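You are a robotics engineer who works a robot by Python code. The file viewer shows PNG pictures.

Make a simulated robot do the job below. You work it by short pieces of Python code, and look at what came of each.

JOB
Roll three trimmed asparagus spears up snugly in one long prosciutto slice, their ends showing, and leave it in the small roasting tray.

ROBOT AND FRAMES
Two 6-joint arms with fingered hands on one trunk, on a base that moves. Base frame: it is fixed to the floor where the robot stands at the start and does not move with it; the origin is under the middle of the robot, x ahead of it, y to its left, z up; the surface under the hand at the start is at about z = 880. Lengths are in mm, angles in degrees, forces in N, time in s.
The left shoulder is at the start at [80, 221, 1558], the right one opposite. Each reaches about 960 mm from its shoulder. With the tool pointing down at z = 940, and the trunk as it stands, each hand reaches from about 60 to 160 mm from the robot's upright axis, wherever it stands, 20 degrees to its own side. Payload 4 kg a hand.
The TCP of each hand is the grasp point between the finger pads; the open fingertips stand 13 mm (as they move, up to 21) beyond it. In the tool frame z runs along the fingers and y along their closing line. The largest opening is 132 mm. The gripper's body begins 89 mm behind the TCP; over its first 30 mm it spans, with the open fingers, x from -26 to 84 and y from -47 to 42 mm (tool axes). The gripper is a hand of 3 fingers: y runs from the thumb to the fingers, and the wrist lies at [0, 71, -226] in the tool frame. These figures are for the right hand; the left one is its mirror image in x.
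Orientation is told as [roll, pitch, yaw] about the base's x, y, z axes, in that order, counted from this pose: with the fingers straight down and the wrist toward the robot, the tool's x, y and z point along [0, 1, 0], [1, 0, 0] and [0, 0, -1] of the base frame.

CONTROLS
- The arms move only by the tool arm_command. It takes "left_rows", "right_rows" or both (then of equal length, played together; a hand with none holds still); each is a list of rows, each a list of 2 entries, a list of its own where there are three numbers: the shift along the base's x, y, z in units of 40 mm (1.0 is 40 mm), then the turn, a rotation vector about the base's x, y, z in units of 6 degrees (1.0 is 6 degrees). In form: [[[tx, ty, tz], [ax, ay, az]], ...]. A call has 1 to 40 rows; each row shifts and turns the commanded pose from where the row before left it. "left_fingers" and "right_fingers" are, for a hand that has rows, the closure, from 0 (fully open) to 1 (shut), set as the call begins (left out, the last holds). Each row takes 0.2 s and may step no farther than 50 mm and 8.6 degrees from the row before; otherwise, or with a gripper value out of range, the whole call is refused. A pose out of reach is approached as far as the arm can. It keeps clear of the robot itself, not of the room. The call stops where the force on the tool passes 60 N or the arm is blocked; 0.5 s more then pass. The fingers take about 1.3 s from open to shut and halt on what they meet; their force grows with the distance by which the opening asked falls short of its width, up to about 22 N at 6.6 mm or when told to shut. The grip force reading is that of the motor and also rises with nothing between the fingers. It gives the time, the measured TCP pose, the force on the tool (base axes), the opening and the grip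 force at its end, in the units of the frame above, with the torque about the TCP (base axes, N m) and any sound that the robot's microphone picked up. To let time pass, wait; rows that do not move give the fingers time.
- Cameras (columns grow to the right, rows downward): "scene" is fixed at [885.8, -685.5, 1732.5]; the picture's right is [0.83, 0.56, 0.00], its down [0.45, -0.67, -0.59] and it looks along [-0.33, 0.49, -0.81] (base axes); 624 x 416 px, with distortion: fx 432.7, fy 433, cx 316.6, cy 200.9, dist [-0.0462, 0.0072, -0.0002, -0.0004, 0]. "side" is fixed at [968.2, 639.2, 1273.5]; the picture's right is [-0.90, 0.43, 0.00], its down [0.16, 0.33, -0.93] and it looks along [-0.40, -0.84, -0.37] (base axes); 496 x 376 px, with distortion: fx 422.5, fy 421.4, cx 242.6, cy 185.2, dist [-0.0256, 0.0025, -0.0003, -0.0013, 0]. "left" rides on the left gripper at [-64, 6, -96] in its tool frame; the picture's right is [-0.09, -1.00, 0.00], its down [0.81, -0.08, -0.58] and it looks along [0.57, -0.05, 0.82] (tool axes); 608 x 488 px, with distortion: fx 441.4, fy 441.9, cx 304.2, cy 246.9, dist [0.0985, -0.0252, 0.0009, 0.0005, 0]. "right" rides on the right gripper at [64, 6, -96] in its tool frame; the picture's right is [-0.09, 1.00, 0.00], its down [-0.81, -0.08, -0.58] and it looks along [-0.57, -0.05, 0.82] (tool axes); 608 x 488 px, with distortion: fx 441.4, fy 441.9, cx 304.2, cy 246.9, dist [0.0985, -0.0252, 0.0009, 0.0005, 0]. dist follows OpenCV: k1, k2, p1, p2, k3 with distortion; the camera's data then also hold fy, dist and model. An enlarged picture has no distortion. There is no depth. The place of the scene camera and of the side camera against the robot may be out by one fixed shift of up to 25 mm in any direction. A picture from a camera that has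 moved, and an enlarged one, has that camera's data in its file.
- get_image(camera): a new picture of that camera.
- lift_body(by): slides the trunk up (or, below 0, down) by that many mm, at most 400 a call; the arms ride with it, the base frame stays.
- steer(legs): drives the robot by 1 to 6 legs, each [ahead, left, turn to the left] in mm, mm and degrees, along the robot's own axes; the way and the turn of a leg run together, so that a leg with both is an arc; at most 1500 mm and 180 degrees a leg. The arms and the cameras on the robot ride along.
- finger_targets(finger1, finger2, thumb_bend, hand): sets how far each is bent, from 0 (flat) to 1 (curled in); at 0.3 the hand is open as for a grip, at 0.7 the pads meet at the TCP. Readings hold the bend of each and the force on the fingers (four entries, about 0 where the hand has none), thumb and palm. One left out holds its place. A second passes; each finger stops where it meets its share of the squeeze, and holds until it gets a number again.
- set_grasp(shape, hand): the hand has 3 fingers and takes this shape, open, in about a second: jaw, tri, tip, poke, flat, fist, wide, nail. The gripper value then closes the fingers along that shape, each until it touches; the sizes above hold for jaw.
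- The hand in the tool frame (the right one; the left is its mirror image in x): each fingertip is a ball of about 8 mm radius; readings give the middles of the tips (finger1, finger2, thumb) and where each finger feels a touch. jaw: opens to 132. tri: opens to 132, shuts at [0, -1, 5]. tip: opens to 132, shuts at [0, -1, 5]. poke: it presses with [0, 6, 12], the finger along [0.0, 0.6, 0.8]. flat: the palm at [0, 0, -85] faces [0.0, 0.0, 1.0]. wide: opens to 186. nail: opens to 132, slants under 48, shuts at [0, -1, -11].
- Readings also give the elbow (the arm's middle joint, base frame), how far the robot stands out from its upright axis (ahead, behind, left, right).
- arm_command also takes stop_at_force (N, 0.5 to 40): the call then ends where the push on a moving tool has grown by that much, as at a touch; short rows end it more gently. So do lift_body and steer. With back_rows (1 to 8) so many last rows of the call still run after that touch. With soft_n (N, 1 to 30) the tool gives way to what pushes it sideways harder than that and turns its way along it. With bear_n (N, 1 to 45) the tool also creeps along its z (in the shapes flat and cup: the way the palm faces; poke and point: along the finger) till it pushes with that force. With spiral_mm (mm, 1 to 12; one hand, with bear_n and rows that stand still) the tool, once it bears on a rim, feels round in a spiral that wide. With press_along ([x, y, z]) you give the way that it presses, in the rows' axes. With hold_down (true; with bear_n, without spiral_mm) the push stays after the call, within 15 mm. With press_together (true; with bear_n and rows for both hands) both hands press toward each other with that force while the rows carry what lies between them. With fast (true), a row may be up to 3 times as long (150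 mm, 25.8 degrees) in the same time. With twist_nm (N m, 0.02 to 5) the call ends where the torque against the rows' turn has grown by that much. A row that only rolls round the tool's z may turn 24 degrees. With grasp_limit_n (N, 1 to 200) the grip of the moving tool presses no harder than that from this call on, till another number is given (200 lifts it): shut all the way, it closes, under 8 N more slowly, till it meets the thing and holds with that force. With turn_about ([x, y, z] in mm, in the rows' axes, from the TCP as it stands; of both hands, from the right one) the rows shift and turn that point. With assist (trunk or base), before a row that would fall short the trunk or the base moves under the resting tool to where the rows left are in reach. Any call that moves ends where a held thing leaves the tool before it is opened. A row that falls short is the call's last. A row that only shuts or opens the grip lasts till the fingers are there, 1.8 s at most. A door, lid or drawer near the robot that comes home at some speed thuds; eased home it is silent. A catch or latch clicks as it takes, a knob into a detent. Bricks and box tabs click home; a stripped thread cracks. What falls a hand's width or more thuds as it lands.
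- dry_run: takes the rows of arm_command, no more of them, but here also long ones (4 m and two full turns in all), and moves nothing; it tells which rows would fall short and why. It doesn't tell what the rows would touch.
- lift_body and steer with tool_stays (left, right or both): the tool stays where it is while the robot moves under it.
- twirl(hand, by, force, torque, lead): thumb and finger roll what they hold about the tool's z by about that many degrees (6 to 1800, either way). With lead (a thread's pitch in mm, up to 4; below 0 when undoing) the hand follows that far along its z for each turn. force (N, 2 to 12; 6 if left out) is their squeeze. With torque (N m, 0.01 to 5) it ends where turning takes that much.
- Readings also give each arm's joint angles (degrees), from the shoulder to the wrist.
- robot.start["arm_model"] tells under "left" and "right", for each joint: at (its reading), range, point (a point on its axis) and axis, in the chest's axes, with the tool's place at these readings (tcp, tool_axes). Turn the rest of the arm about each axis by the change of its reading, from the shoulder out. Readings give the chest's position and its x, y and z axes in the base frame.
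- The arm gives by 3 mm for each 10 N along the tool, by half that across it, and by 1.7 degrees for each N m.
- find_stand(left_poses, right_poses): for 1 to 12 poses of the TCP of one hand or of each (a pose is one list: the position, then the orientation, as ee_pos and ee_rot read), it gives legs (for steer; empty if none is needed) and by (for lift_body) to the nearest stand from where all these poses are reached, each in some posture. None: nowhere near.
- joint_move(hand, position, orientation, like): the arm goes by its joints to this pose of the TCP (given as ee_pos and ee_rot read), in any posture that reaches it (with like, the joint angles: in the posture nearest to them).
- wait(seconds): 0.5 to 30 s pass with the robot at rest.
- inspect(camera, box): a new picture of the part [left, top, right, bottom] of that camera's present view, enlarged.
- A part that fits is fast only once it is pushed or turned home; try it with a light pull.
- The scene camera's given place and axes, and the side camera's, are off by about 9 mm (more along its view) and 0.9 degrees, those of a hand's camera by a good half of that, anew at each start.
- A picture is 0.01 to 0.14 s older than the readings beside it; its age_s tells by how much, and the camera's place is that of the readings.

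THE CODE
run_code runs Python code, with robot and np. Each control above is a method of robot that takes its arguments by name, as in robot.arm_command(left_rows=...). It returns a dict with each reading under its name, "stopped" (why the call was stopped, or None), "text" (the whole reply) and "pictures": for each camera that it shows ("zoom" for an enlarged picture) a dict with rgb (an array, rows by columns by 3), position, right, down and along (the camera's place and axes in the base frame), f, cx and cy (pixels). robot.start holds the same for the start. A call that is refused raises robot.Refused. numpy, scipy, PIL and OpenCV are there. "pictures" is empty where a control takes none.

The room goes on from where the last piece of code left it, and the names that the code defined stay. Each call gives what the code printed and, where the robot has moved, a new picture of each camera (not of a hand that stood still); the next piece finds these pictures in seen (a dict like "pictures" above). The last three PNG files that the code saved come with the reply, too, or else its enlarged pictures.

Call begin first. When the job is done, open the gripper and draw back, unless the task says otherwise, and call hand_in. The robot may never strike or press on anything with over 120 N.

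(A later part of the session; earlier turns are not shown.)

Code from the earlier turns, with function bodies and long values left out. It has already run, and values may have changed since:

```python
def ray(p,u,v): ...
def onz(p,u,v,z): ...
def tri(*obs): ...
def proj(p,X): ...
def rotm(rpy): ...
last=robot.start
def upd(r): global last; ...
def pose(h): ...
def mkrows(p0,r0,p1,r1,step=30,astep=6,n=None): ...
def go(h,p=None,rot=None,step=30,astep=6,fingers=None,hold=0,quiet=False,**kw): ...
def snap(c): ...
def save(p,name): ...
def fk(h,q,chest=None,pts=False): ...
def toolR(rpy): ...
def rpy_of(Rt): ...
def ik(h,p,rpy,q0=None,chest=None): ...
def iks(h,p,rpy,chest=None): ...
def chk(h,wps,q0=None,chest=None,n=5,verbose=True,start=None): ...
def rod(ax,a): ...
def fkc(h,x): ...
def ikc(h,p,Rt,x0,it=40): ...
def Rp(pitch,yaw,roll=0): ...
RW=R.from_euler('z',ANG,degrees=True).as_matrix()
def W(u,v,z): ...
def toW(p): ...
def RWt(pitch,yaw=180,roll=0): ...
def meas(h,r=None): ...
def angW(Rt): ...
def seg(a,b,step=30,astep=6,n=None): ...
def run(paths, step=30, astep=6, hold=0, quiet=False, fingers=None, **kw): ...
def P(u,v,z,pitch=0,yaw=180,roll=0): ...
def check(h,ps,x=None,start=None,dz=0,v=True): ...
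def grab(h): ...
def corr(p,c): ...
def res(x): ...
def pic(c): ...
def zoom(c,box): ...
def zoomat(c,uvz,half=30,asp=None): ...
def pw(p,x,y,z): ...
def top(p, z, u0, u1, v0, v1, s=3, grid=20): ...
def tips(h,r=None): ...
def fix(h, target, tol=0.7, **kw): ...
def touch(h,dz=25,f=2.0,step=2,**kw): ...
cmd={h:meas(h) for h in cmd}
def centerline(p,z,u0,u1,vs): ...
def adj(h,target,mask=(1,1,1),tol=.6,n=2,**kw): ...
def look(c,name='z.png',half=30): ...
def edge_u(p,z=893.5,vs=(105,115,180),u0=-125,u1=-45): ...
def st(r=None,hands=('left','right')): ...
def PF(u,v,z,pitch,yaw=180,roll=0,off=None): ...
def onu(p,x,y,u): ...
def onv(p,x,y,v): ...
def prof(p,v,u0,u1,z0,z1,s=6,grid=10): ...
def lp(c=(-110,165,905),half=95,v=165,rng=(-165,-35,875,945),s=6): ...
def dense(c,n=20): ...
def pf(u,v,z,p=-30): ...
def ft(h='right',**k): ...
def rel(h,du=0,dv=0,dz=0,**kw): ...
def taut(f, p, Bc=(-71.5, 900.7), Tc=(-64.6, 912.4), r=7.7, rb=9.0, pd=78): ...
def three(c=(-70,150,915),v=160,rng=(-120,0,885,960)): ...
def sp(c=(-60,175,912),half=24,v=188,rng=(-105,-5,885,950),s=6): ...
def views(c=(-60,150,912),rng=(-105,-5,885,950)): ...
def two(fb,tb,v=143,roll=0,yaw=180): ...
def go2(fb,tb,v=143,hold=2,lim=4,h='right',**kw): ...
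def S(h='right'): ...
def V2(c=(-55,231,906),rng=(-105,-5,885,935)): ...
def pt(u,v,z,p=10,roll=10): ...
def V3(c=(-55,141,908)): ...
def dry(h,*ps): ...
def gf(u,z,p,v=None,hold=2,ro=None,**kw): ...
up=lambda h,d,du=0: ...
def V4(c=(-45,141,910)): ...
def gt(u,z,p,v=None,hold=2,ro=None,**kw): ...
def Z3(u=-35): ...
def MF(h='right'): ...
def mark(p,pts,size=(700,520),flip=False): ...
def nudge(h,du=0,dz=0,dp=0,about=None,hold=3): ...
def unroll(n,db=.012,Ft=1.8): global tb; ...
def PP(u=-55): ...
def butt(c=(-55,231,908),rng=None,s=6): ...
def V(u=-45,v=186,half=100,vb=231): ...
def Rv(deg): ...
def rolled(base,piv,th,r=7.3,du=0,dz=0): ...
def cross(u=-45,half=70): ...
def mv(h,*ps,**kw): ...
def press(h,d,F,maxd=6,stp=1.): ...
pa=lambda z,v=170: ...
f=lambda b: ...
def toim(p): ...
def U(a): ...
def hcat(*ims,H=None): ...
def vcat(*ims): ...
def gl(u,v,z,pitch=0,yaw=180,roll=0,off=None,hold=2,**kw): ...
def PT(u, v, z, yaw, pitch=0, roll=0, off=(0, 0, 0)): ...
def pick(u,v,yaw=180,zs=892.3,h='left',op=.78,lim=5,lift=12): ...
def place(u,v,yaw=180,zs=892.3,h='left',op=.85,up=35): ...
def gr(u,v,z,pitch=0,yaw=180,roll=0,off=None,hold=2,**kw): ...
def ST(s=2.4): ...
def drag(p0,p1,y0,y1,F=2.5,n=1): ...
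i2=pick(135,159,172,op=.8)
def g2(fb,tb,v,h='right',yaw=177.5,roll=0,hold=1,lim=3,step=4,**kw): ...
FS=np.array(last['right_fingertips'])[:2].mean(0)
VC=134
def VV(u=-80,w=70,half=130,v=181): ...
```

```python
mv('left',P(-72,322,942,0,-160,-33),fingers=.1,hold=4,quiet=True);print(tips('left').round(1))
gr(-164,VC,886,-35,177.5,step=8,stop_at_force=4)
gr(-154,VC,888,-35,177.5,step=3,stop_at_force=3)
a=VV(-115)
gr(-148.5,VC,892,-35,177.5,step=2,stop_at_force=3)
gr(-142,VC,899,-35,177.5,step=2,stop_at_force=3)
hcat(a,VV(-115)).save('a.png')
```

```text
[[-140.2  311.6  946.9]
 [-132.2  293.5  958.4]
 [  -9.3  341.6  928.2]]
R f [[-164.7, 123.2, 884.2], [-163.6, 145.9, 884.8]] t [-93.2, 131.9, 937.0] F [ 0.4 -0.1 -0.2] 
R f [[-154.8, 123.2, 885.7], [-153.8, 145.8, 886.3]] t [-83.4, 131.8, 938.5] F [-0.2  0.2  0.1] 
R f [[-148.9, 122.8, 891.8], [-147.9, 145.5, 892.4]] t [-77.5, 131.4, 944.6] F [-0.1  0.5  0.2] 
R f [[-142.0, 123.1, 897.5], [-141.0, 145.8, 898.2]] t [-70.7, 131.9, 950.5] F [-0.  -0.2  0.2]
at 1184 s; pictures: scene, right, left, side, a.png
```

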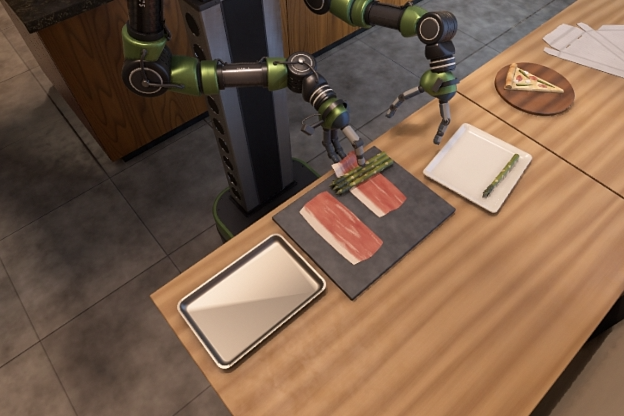

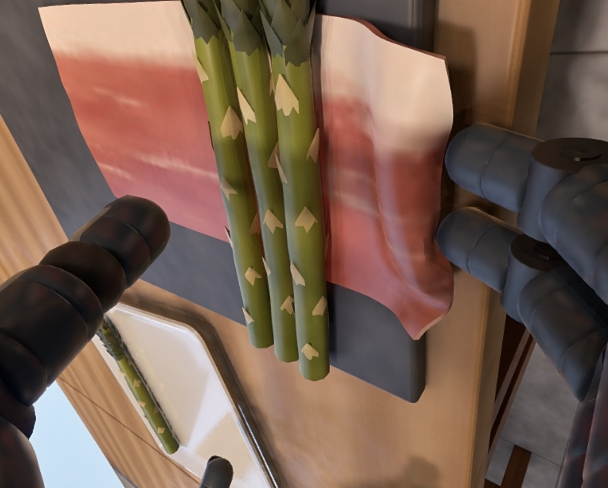

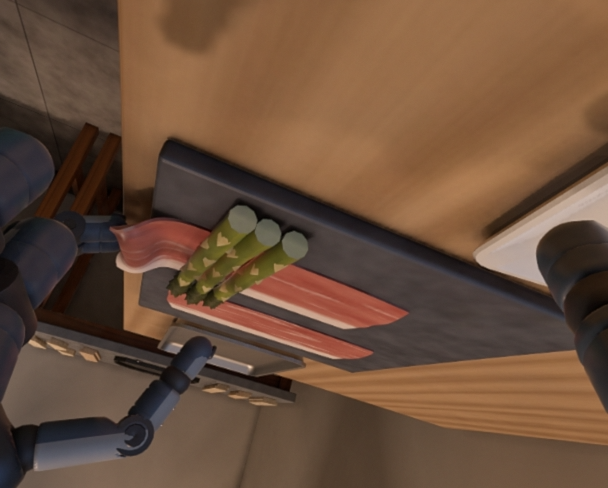

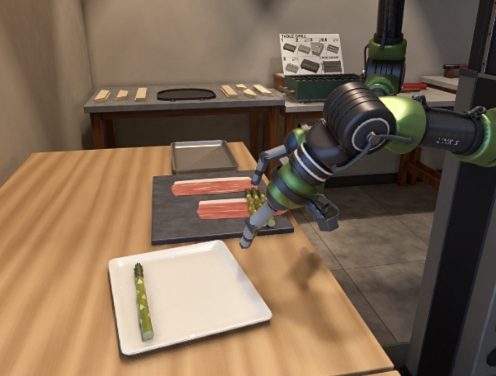

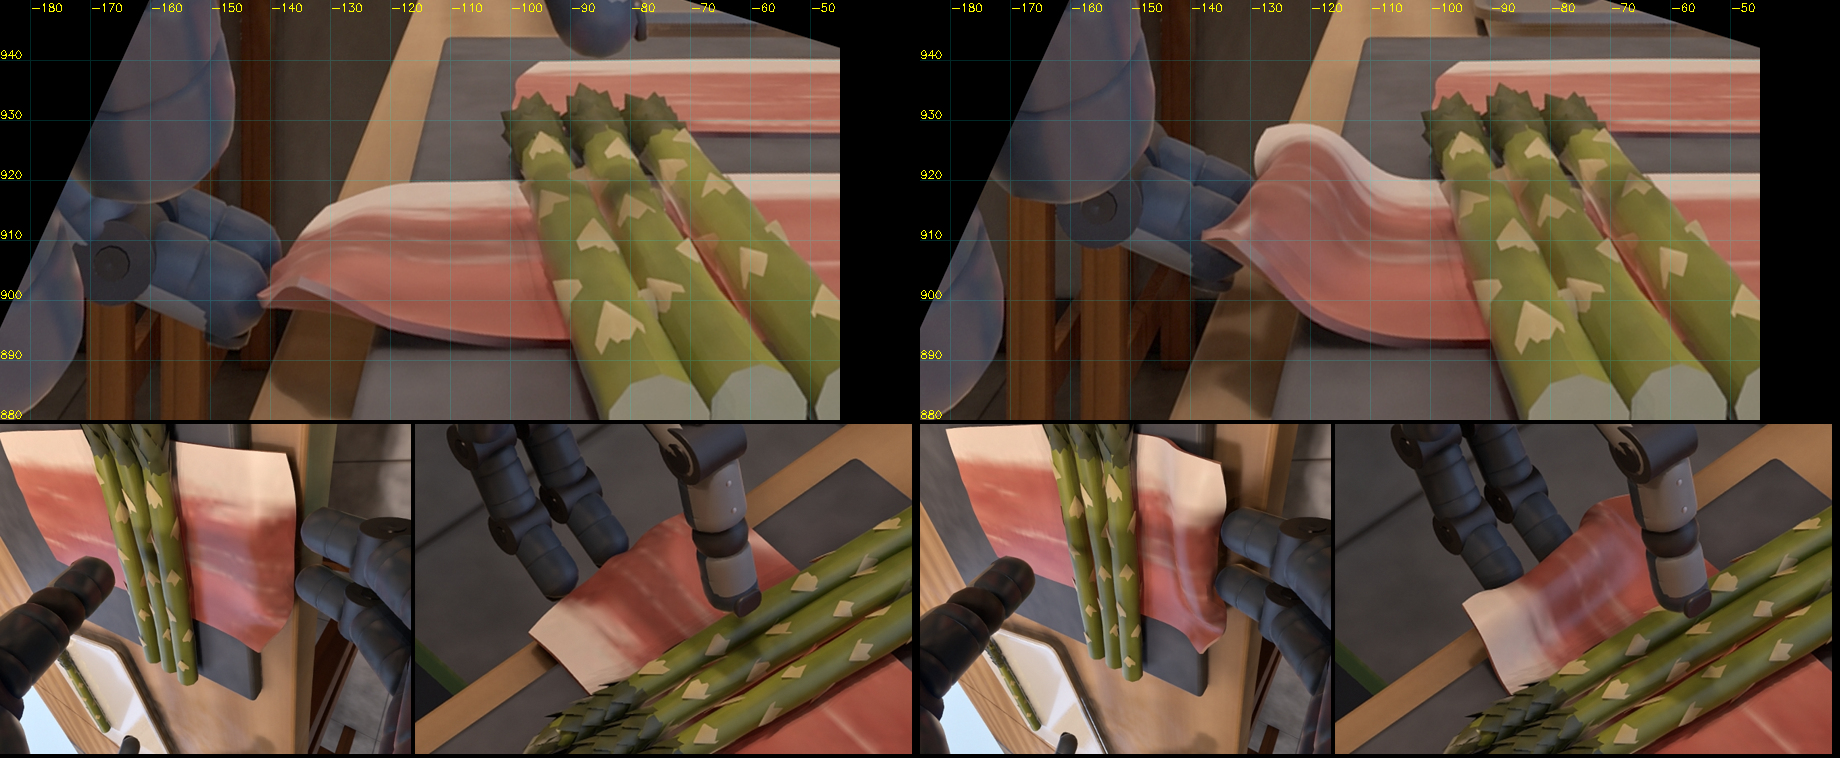

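```python
gr(-150,VC,891,-35,177.5,step=3,hold=0)
gr(-162,VC,886,-38,177.5,step=3,hold=0)
gr(-162,VC,876,-45,177.5,step=4,stop_at_force=3)
def VP(u=-115,w=50,half=130,v=181,z0=870,z1=945,s=6):
    return prof(zoomat('left',(u,170,905),half),v,u-w,u+w,z0,z1,s=s)
a=VP(-135,40,v=146)
gr(-150,VC,877,-45,177.5,step=1.5,stop_at_force=1.5)
b=VP(-135,40,v=146)
hcat(a,b).save('a.png')
```

```text
R f [[-149.3, 122.2, 890.0], [-148.2, 144.8, 890.6]] t [-77.8, 130.8, 942.8] F [ 0.2  0.5 -0.2] 
R f [[-163.1, 121.5, 884.2], [-162.1, 144.1, 884.9]] t [-94.6, 130.5, 940.8] F [ 1.1  0.3 -0.3] 
R f [[-162.1, 124.1, 874.2], [-161.2, 146.8, 874.8]] t [-100.8, 133.4, 938.4] F [-0.5 -0.1  0.5] 
R f [[-152.3, 123.1, 876.3], [-152.5, 146.5, 876.0]] t [-90.9, 132.4, 940.4] F [-1.5 -0.6  0.1]
at 1190 s; pictures: scene, right, side, a.png
```

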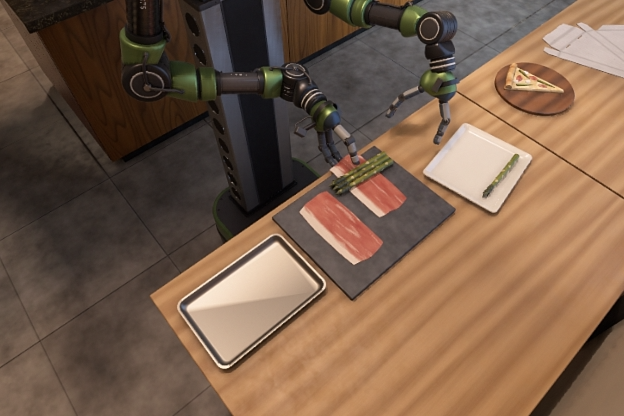

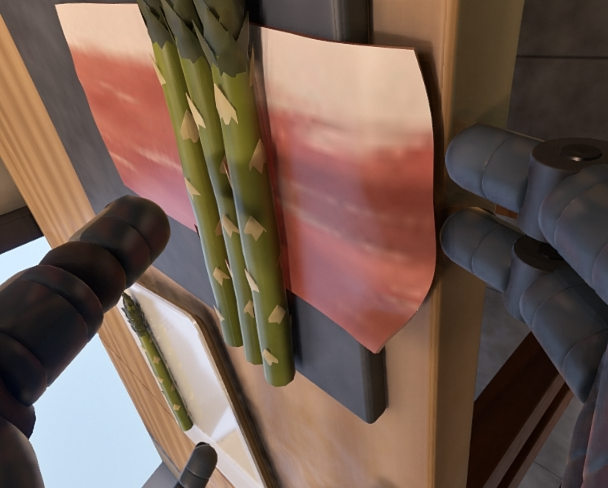

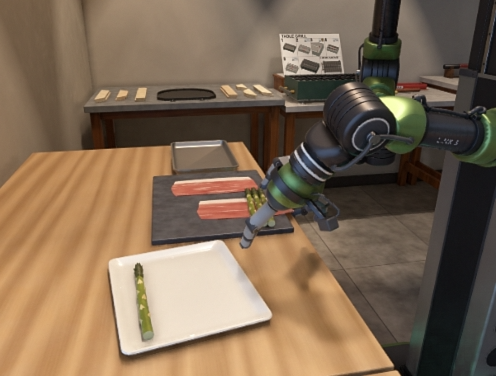

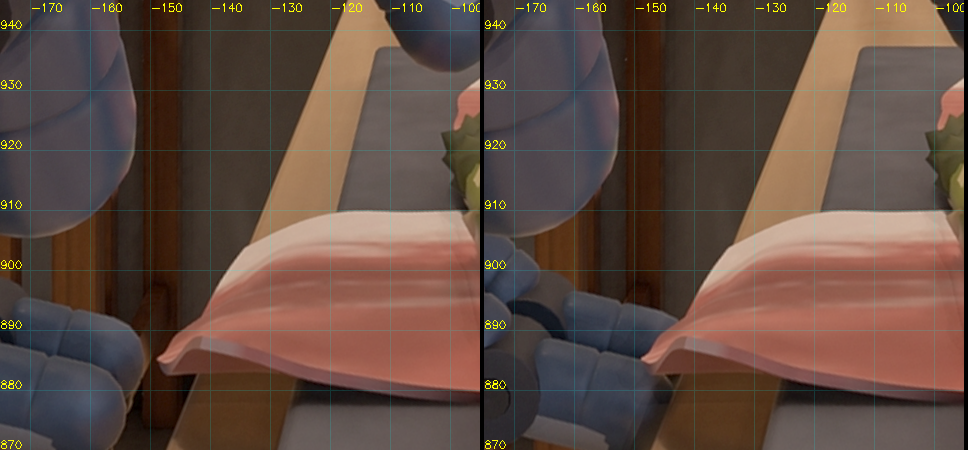

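```python
gr(-164,VC,880,-45,177.5,step=4,hold=0)
gr(-164,VC,935,-25,177.5,step=10,hold=0)
mv('right',cmd['right'],fingers=0.,hold=5,quiet=True)
FS=np.array(last['right_fingertips'])[:2].mean(0)
gr(-105,VC,930,-3,177.5,step=15,hold=1)
gr(-104,VC,909,-3,177.5,step=6,hold=2)
gr(-104,VC,898,-3,177.5,step=1.5,stop_at_force=2)
z0=tips('right')[:2,2].mean()-1.2
gr(-104,VC,z0,-3,177.5,step=1,hold=3)
gr(-120,VC+1,z0,-3,177.5,step=3,hold=3)
gr(-120,VC+1,930,-3,177.5,step=5,hold=1)
hcat(VP(-115,55,v=146),top(zoomat('scene',(-60,134,895),60),894,-180,60,40,240,s=2.3,grid=10)).save('a.png')
```

```text
R f [[-164.1, 123.2, 878.3], [-163.4, 146.7, 878.9]] t [-102.9, 132.6, 942.5] F [-0.1  0.2 -0.1] 
R f [[-163.7, 123.5, 933.9], [-162.7, 146.9, 934.5]] t [-84.3, 131.8, 973.9] F [0.4 0.6 0.4] 
R f [[-104.5, 122.9, 929.8], [-103.1, 146.5, 928.5]] t [45.5, 129.2, 938.3] F [-0.   0.1  0.5] 
R f [[-103.6, 122.7, 906.9], [-102.2, 146.2, 905.6]] t [46.4, 128.9, 915.4] F [ 0.3  0.5 -0.2] 
R uvz [-30.7 132.2 911.7] pyr [ -3.1 177.6  -0.1] F [-0.5  0.2 -0.6] w 131.1 gf 0.3 ff [0.1, 0.0, 0.0, 0.0, 0.0, 0.0] | cmd [-30.7 132.2 911.7]
STOPPED stopped in row 8 (right hand): the force on the tool changed by as much as was asked; the commanded pose now l
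R f [[-105.1, 123.1, 903.2], [-103.6, 147.8, 902.9]] t [44.8, 129.3, 911.5] F [-0.5  0.2 -0.6] stopped in row 8 (right hand): the force
R f [[-105.0, 123.9, 901.0], [-103.4, 148.6, 900.7]] t [44.9, 129.8, 909.3] F [0.  0.3 0.7] 
R f [[-120.4, 125.0, 900.9], [-117.9, 149.2, 900.9]] t [30.3, 131.4, 909.7] F [ 1.  -0.3  1.3] 
R f [[-119.4, 123.2, 928.2], [-117.6, 147.0, 928.8]] t [29.6, 129.3, 937.6] F [ 0.2  0.1 -0.3]
at 1206 s; pictures: scene, right, side, a.png
```

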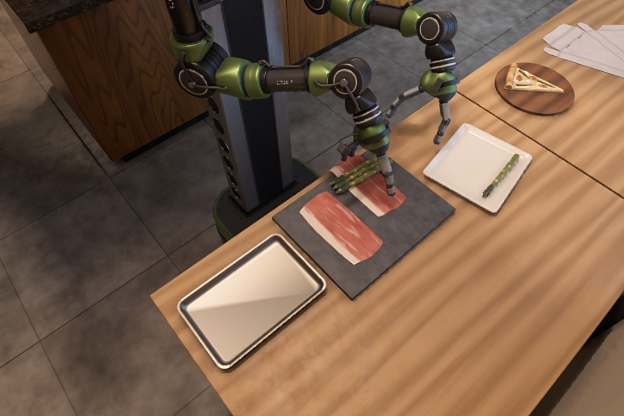

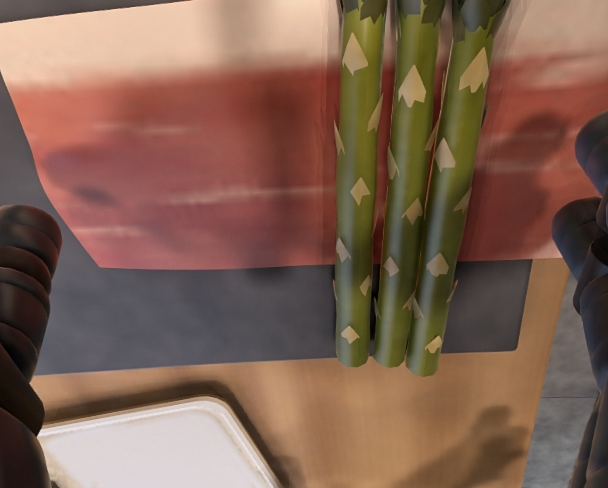

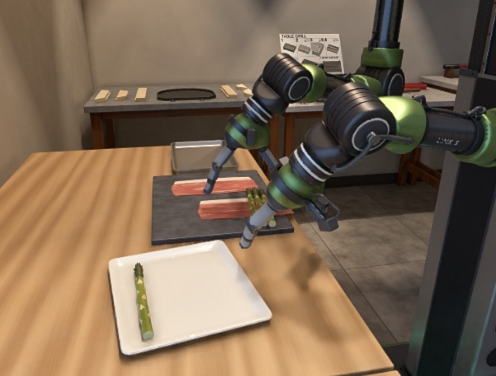

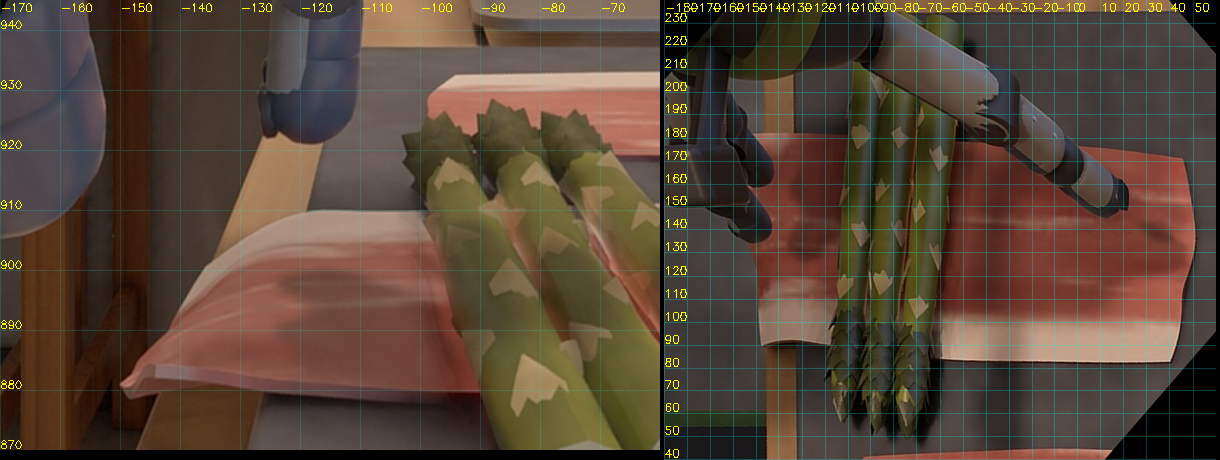

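```python
gr(-104,VC,925,-3,177.5,step=8,hold=0)
gr(-104,VC,908,-3,177.5,step=6,hold=2)
z=901.5
for k in range(8):
    gr(-104,VC,z,-3,177.5,step=2,hold=3)
    if MF('right')[2]>3.6: break
    z-=1.
gr(-117,VC+1,z,-3,177.5,step=3,hold=3)
gr(-117,VC+1,930,-3,177.5,step=5,hold=1)
hcat(VP(-115,55,v=146),top(zoomat('scene',(-60,134,895),60),894,-180,60,40,240,s=2.3,grid=10)).save('a.png')
```

```text
R f [[-102.2, 121.8, 922.9], [-100.5, 145.6, 923.6]] t [46.8, 127.9, 932.4] F [ 0.5 -0.1 -0.4] 
R f [[-105.7, 123.6, 906.0], [-104.9, 146.4, 906.5]] t [44.8, 128.9, 915.1] F [-0.5  0.2  1.6] 
R f [[-104.0, 122.4, 901.3], [-103.9, 146.1, 901.0]] t [45.3, 128.6, 909.4] F [ 0.1 -0.7  1.8] 
R f [[-104.0, 122.3, 901.3], [-104.0, 146.0, 900.9]] t [45.3, 128.8, 908.6] F [ 0.4 -0.3  3.6] 
R f [[-103.8, 122.4, 900.4], [-103.8, 146.1, 900.1]] t [45.5, 128.9, 907.7] F [ 0.6 -0.7  5.4] 
R f [[-115.1, 123.8, 902.1], [-113.9, 147.4, 901.1]] t [35.2, 129.7, 909.3] F [ 2.8 -0.6  4.5] 
R f [[-117.5, 122.8, 928.5], [-116.5, 146.6, 928.9]] t [32.6, 129.4, 938.4] F [-0.1 -0.   0.2]
at 1216 s; pictures: scene, right, side, a.png
```

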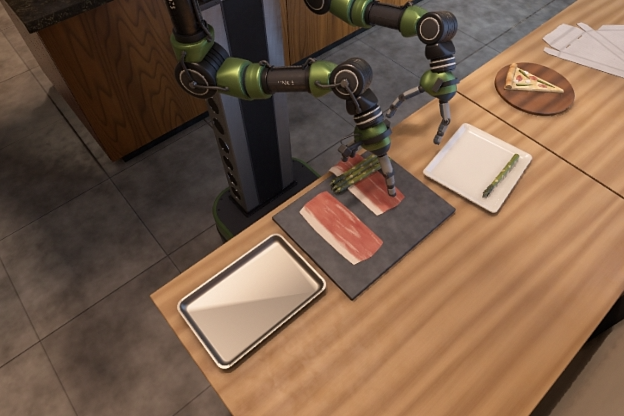

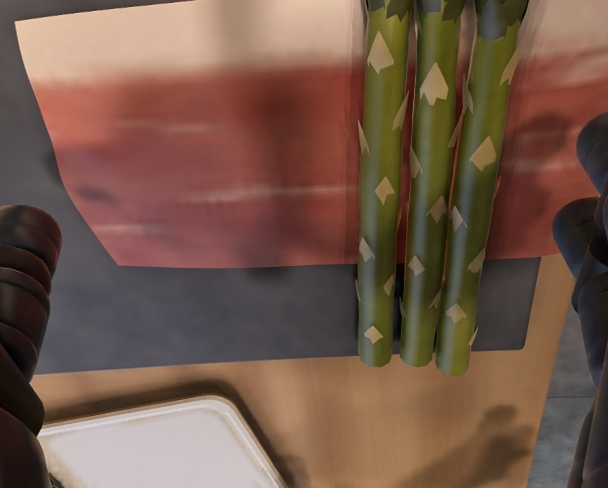

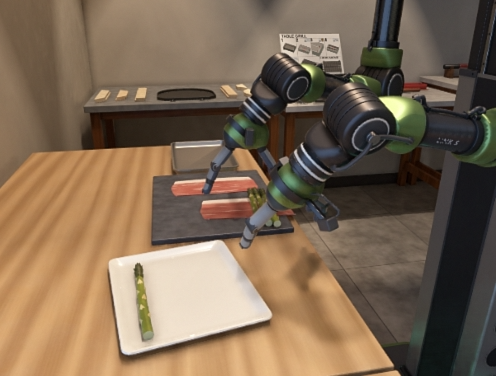

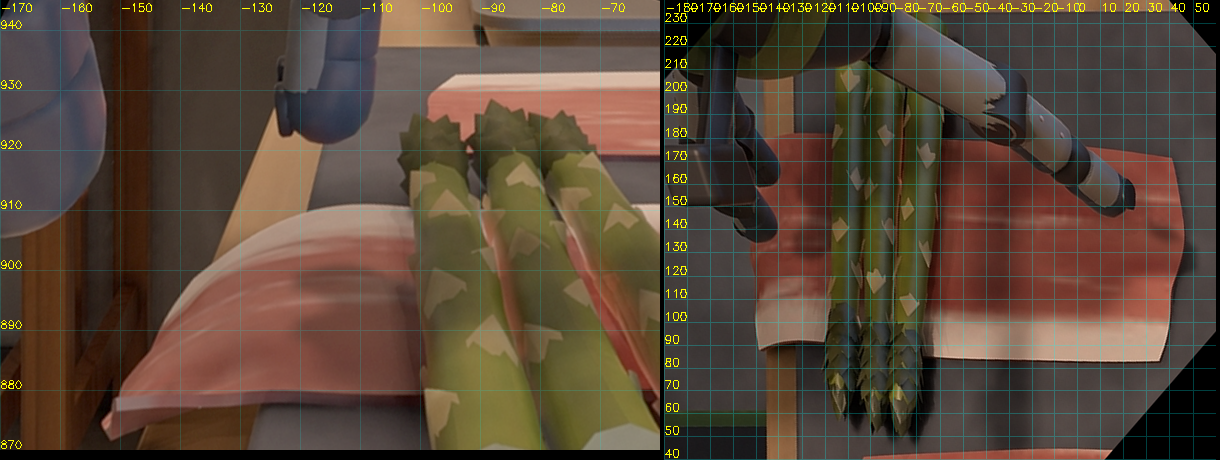

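```python
gr(-150,VC,945,-15,177.5,step=15,hold=0)
mv('right',cmd['right'],fingers=.45,hold=4,quiet=True)
FS=np.array(last['right_fingertips'])[:2].mean(0)
gr(-172,VC,925,-40,177.5,step=15,hold=0)
gr(-170,VC,868,-48,177.5,step=8,stop_at_force=4)
gr(-153,VC,868,-48,177.5,step=2,stop_at_force=1.5)
hcat(VP(-135,40,v=146,z0=855,z1=925),zoomat('right',(-145,VC,885),170),zoomat('scene',(-140,134,885),25),H=420).save('a.png')
```

```text
R f [[-151.9, 122.9, 943.6], [-150.9, 146.7, 943.9]] t [-6.7, 129.2, 983.1] F [ 0.6 -0.3 -0.3] 
R f [[-172.7, 121.8, 924.1], [-171.3, 145.3, 924.8]] t [-103.1, 130.1, 983.3] F [0.  0.7 0.3] 
R f [[-171.6, 121.4, 866.7], [-170.4, 145.0, 867.4]] t [-110.9, 130.6, 935.0] F [ 0.  -0.3 -0.4] 
R f [[-153.6, 122.4, 865.6], [-152.4, 145.9, 866.3]] t [-92.9, 131.6, 933.9] F [-0.1  0.   0.1]
at 1226 s; pictures: scene, right, side, a.png
```

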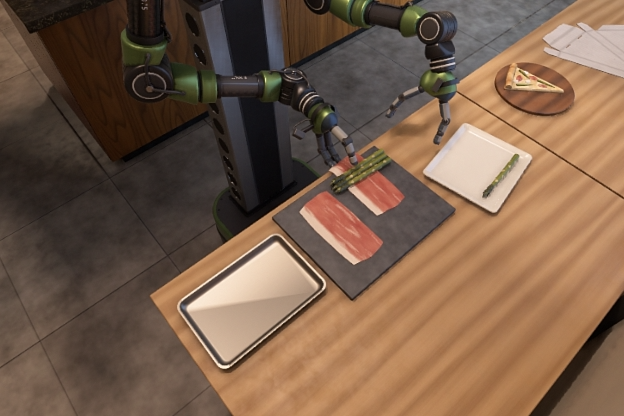

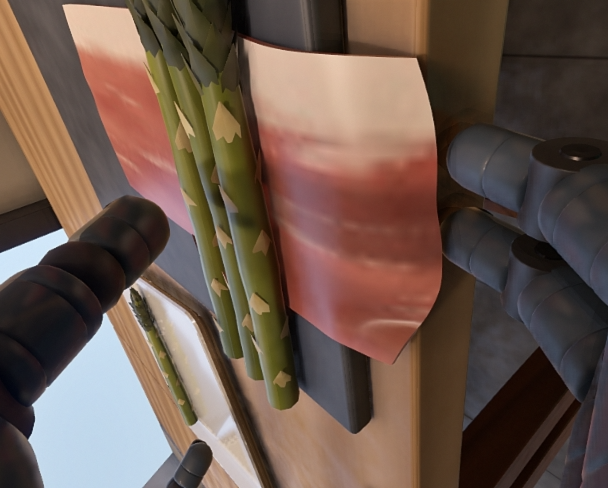

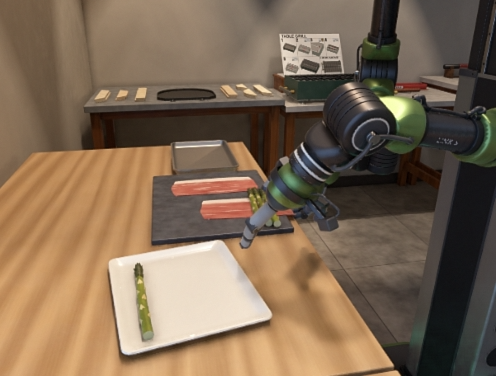

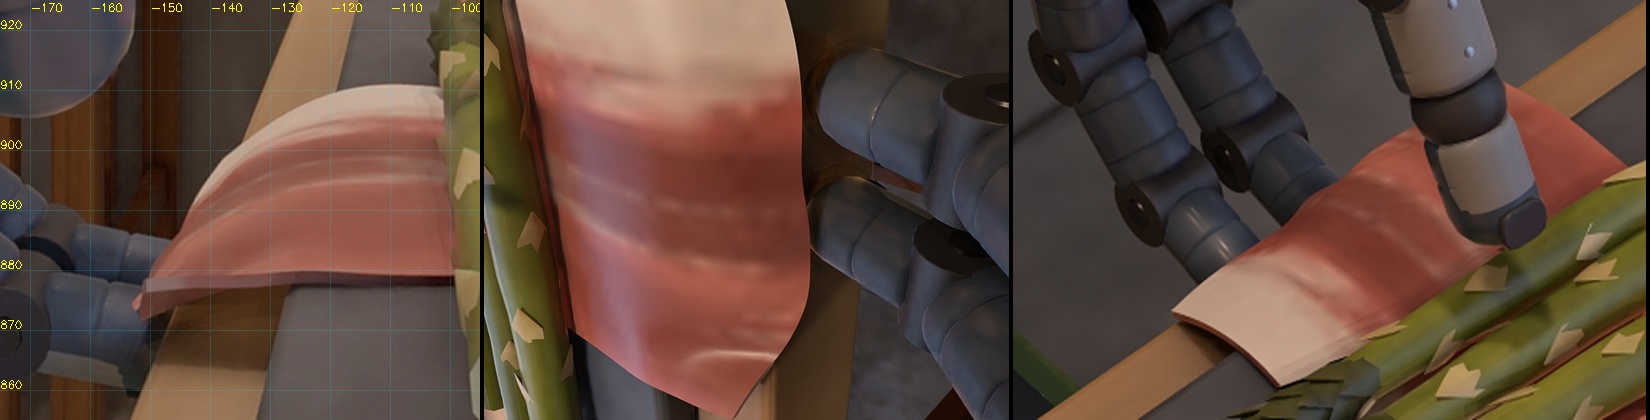

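```python
gr(-152.5,VC,882,-48,177.5,step=3,stop_at_force=3)
a=VP(-130,45,v=146,z0=865,z1=935,s=5)
gr(-151.5,VC,893,-48,177.5,step=3,hold=0)
gr(-150,VC,904,-48,177.5,step=3)
hcat(a,VP(-130,45,v=146,z0=865,z1=935,s=5),zoomat('right',(-135,VC,905),200),H=380).save('a.png')
```

```text
R f [[-152.5, 120.9, 880.0], [-151.3, 144.5, 880.7]] t [-91.8, 130.2, 948.3] F [-0.   0.1  0.5] 
R f [[-152.2, 120.7, 891.6], [-151.1, 144.2, 892.3]] t [-91.5, 129.9, 959.9] F [ 0.  -0.1 -0.3] 
R f [[-150.6, 121.4, 903.4], [-149.5, 144.9, 904.1]] t [-89.8, 130.8, 971.6] F [-0.   0.1 -0.6]
at 1230 s; pictures: scene, right, side, a.png
```

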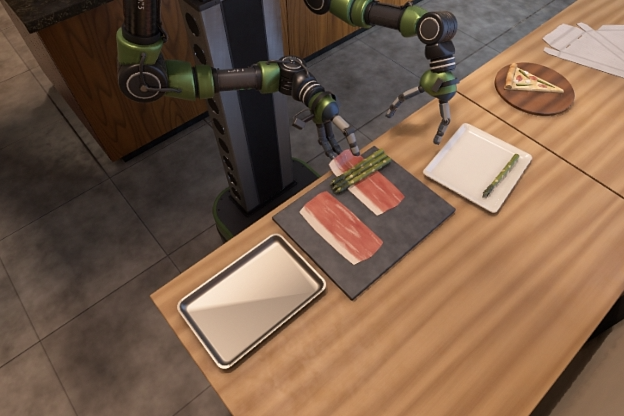

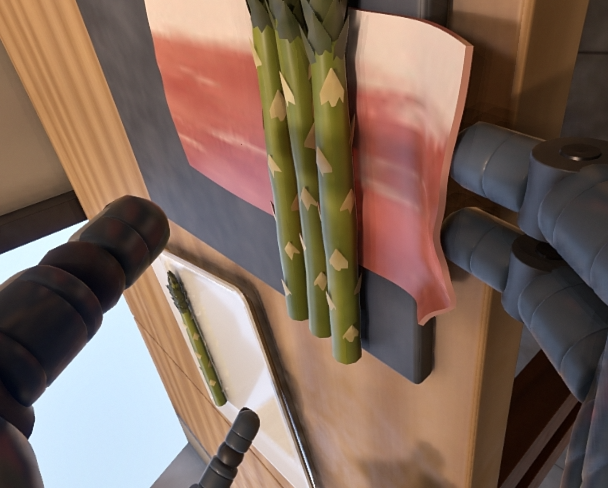

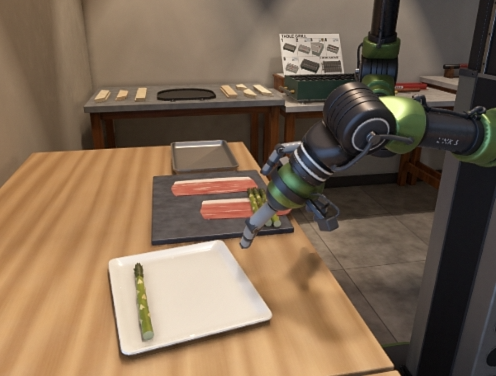

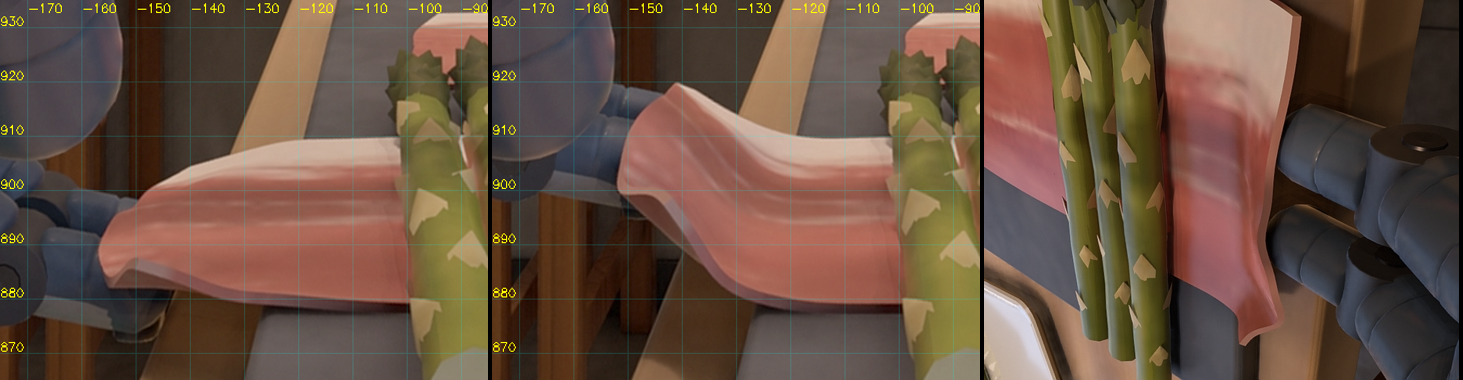

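```python
gr(-140,VC,907,-48,177.5,step=3,hold=1)
a=VP(-115,45,v=146,z0=875,z1=950,s=5)
gr(-128,VC,911,-42,177.5,step=3,hold=1)
b=VP(-115,45,v=146,z0=875,z1=950,s=5)
gr(-118,VC,915,-35,177.5,step=3,hold=1)
hcat(a,b,VP(-105,45,v=146,z0=875,z1=950,s=5),H=380).save('a.png')
```

```text
R f [[-140.7, 124.0, 904.7], [-139.5, 147.6, 905.4]] t [-79.9, 133.4, 972.9] F [-0.1 -0.9  0.7] 
R f [[-128.3, 121.8, 910.0], [-127.0, 145.4, 910.8]] t [-60.9, 130.4, 971.8] F [ 0.5  0.6 -0.4] 
R f [[-118.5, 122.1, 912.9], [-117.1, 145.7, 913.6]] t [-43.7, 130.6, 965.6] F [-0.3  0.4 -0.6]
at 1235 s; pictures: scene, right, side, a.png
```

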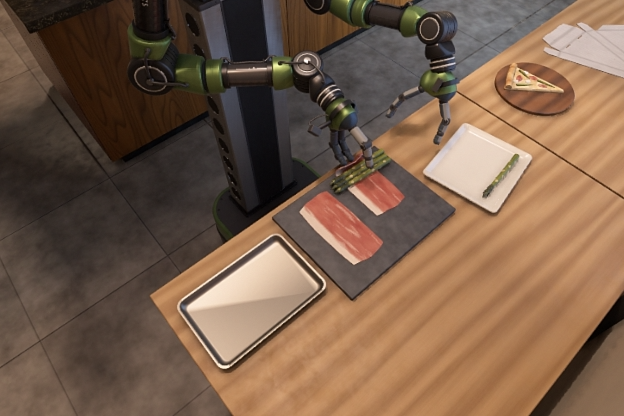

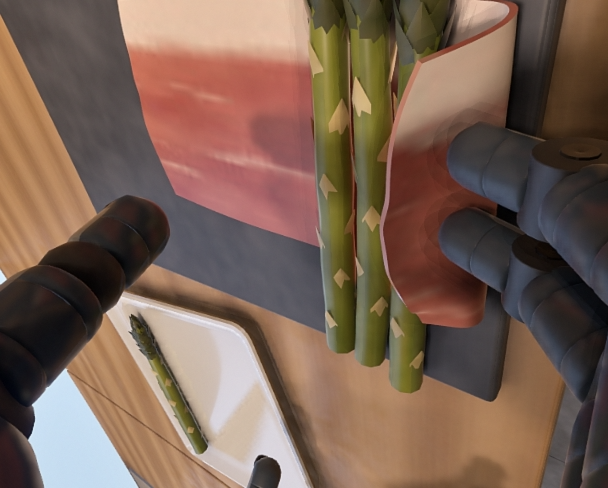

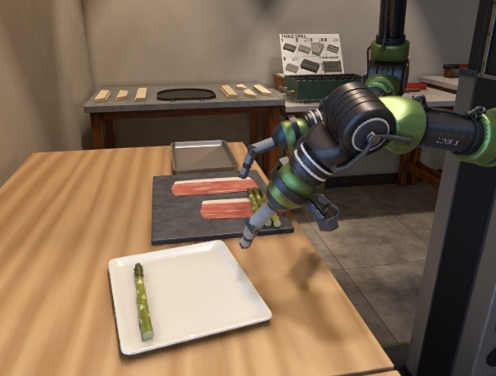

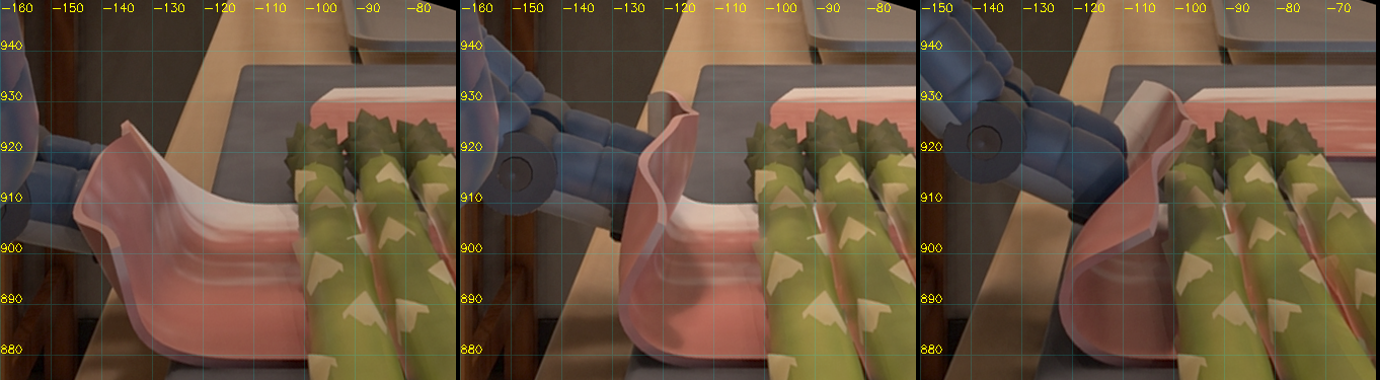

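```python
gr(-106,VC,919,-28,177.5,step=3,hold=0)
gr(-96,VC,921,-20,177.5,step=3,hold=1)
a=VP(-85,45,v=146,z0=875,z1=950,s=5)
gr(-86,VC,920.5,-10,177.5,step=3,hold=2)
b=VP(-85,45,v=146,z0=875,z1=950,s=5)
hcat(a,b,snap('right'),H=380).save('a.png')
```

```text
R f [[-105.3, 122.8, 918.8], [-103.9, 146.3, 919.4]] t [-24.8, 131.2, 962.1] F [-0.4 -0.7  0.1] 
R f [[-95.2, 122.3, 920.6], [-93.7, 145.9, 921.1]] t [-9.5, 130.5, 952.4] F [-0.1 -0.5 -0.5] 
R f [[-86.6, 122.9, 918.6], [-85.0, 146.4, 919.1]] t [3.4, 130.9, 935.2] F [-0.3  0.2 -0.7]
at 1240 s; pictures: scene, right, side, a.png
```

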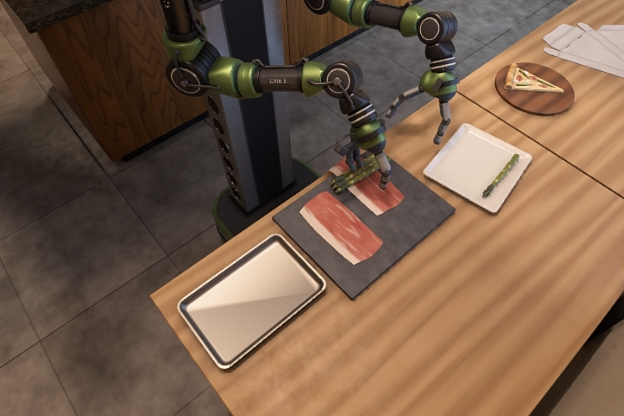

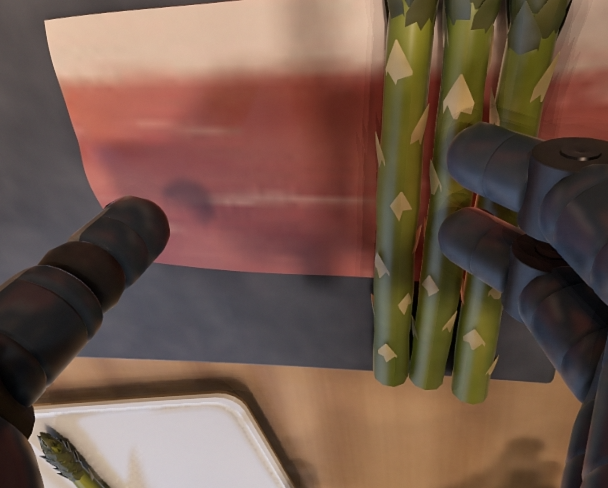

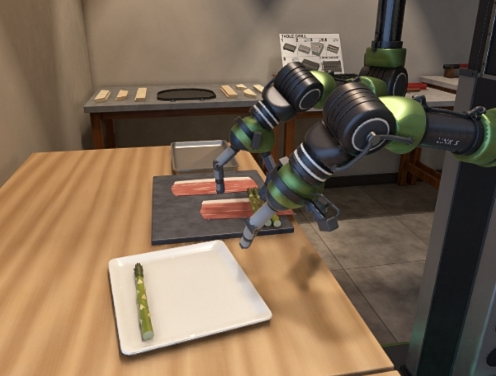

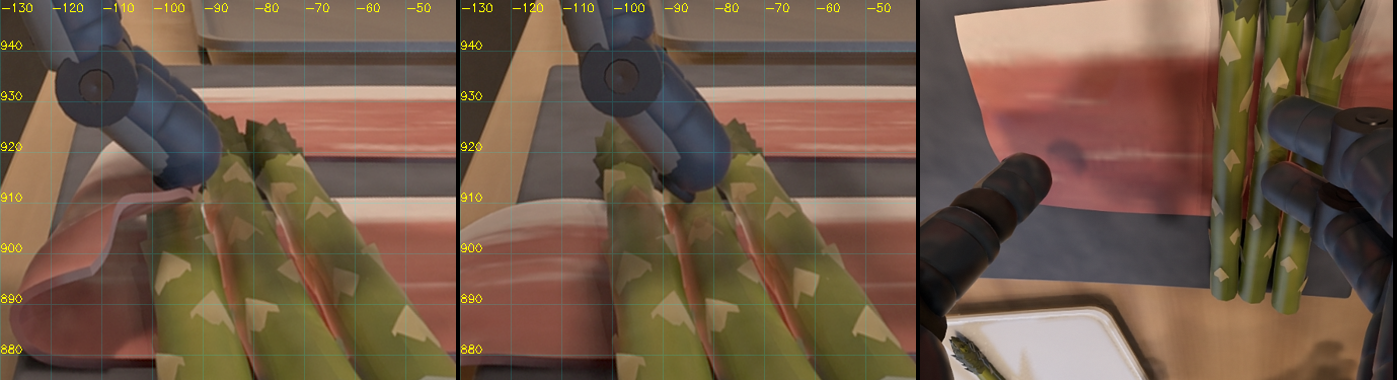

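```python
gr(-95,VC,940,-15,177.5,step=10,hold=0)
gr(-172,VC,930,-40,177.5,step=15,hold=0)
gr(-170,VC,868,-48,177.5,step=8,stop_at_force=4)
gr(-153,VC,868,-48,177.5,step=3,stop_at_force=1.5)
gr(-152.5,VC,882,-48,177.5,step=3,stop_at_force=3)
gr(-151.5,VC,893,-48,177.5,step=3,hold=0)
gr(-149,VC,903,-48,177.5,step=3)
a=VP(-125,45,v=146,z0=875,z1=950,s=5)
gr(-140,VC,905.5,-48,177.5,step=3,hold=1)
gr(-130,VC,905.5,-45,177.5,step=3,hold=1)
b=VP(-115,45,v=146,z0=875,z1=950,s=5)
gr(-121,VC,905.5,-40,177.5,step=2,hold=1)
hcat(a,b,VP(-105,45,v=146,z0=875,z1=950,s=5),H=380).save('a.png')
```

```text
R f [[-96.6, 121.4, 938.8], [-95.0, 145.0, 939.4]] t [-8.4, 129.3, 963.0] F [-0.5  0.6  1.2] 
R f [[-172.1, 122.2, 928.6], [-170.8, 145.8, 929.3]] t [-102.1, 130.7, 987.4] F [-0.7  0.3  0.2] 
R f [[-168.8, 122.4, 868.2], [-167.5, 146.0, 869.0]] t [-108.2, 131.1, 936.7] F [-0.  -0.2 -0.5] 
R f [[-152.9, 123.5, 867.0], [-151.7, 147.1, 867.8]] t [-92.1, 132.4, 935.3] F [-0.5 -0.2  0.2] 
R f [[-152.3, 122.6, 881.4], [-150.0, 146.3, 881.1]] t [-91.5, 131.5, 949.7] F [-0.8 -0.5  0.1] 
R f [[-151.8, 122.1, 892.9], [-149.6, 145.6, 894.0]] t [-91.0, 130.9, 961.2] F [-0.5  1.   0.5] 
R f [[-150.7, 121.8, 903.4], [-148.6, 145.4, 904.5]] t [-89.9, 130.7, 971.7] F [-0.2 -0.3  0.1] 
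R f [[-139.3, 122.5, 905.5], [-137.1, 146.0, 906.6]] t [-78.5, 131.4, 973.8] F [-0.7 -0.2 -0.2] 
R f [[-130.8, 121.6, 905.4], [-128.6, 145.1, 906.3]] t [-66.5, 130.4, 970.4] F [-0.   0.8  0.7] 
R f [[-120.8, 121.5, 904.1], [-118.5, 145.1, 904.9]] t [-51.0, 130.2, 963.1] F [-0.2  0.3  0.7]
at 1255 s; pictures: scene, right, side, a.png
```

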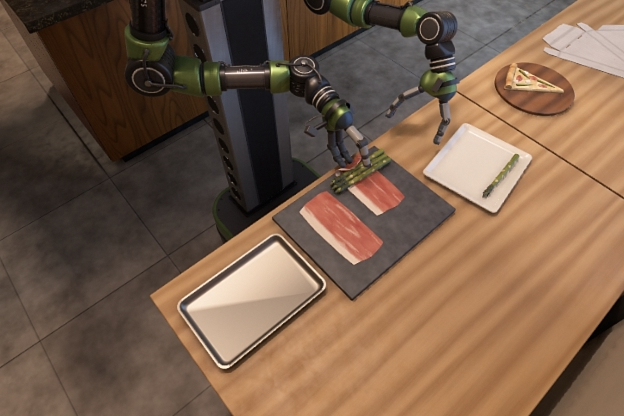

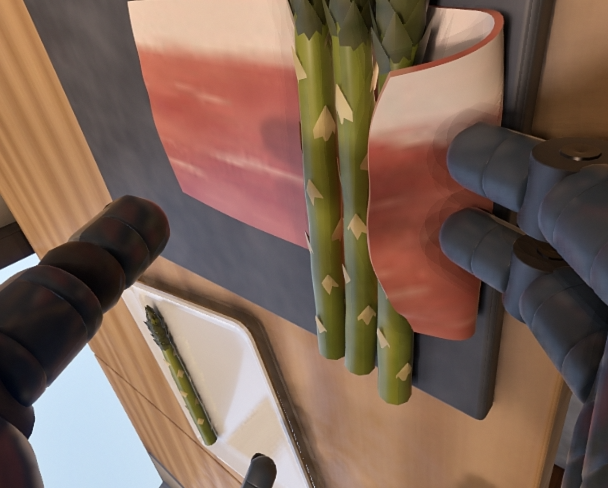

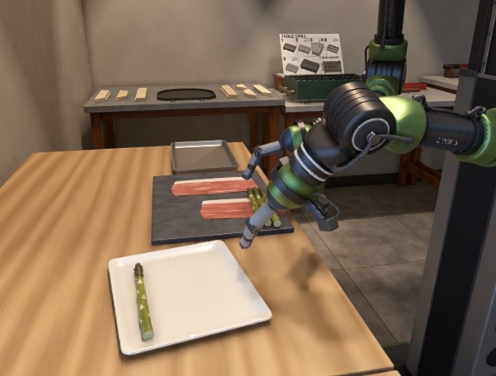

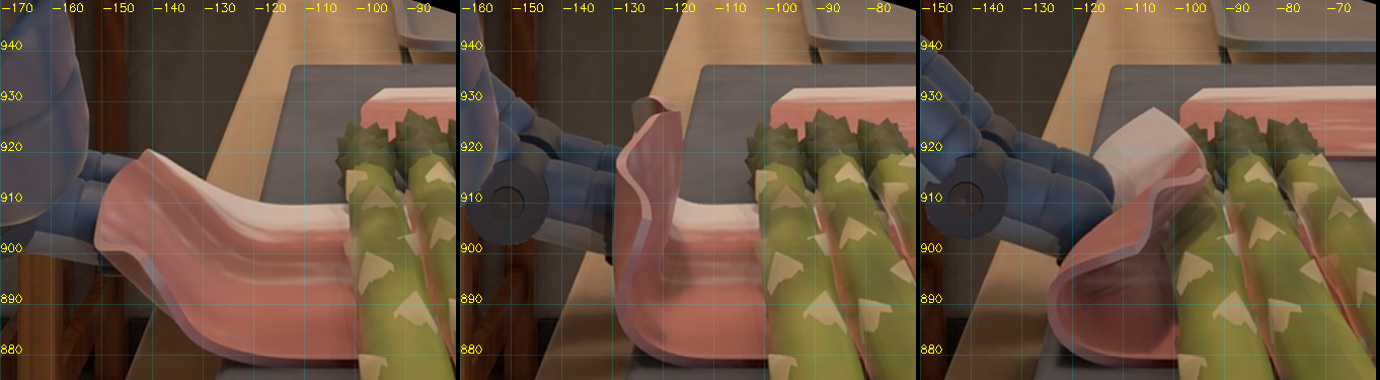

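```python
gr(-123,VC,904.5,-20,177.5,step=3,astep=4,hold=0)
gr(-123,VC,904.5,-5,177.5,step=3,astep=4,hold=1)
for c in [.36,.27,.18,.09,0.]:
    FS=np.array([0,74-66.5*c,5.2])
    gr(-123.5,VC,904.,-4,177.5,step=3,hold=2,fingers=c)
FS=np.array(last['right_fingertips'])[:2].mean(0);print(FS)
a=VP(-105,45,v=146,z0=875,z1=950,s=5)
gr(-123,VC,902,-4,177.5,step=2,hold=1)
gr(-117,VC,902.5,-4,177.5,step=2,hold=2)
hcat(a,VP(-105,45,v=146,z0=875,z1=950,s=5),zoomat('scene',(-100,134,900),28),H=380).save('a.png')
```

```text
R f [[-122.5, 122.3, 903.8], [-119.7, 145.3, 903.5]] t [-36.8, 130.0, 935.6] F [ 0.4 -0.9  1. ] 
R f [[-124.2, 121.2, 904.4], [-122.5, 144.5, 904.8]] t [-33.0, 128.7, 912.8] F [ 0.7 -0.2  0.2] 
R f [[-122.8, 122.0, 903.5], [-121.7, 145.2, 902.1]] t [-21.2, 129.9, 910.6] F [-0.1 -0.2 -0.2] 
R f [[-123.3, 122.3, 902.3], [-122.1, 146.3, 902.7]] t [-9.6, 129.0, 912.3] F [ 0.2  0.  -0.1] 
R f [[-122.3, 121.6, 902.5], [-120.5, 146.1, 902.4]] t [3.6, 128.1, 912.3] F [-0.3 -0.1  0. ] 
R f [[-123.6, 121.8, 903.4], [-122.9, 146.1, 903.0]] t [13.7, 127.9, 913.8] F [-0.4 -0.  -0. ] 
R f [[-124.0, 122.9, 902.9], [-123.2, 146.1, 902.6]] t [25.3, 127.1, 914.5] F [0.1 0.1 0.3] 
[-0.5 74.4  5.1]
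R f [[-122.7, 121.6, 901.6], [-121.9, 144.8, 901.3]] t [26.6, 125.6, 913.2] F [0.1 0.5 1.5] 
R f [[-117.8, 121.2, 903.0], [-117.0, 144.4, 902.7]] t [31.6, 125.4, 913.6] F [-1.   0.   0.8]
at 1265 s; pictures: scene, right, side, a.png
```

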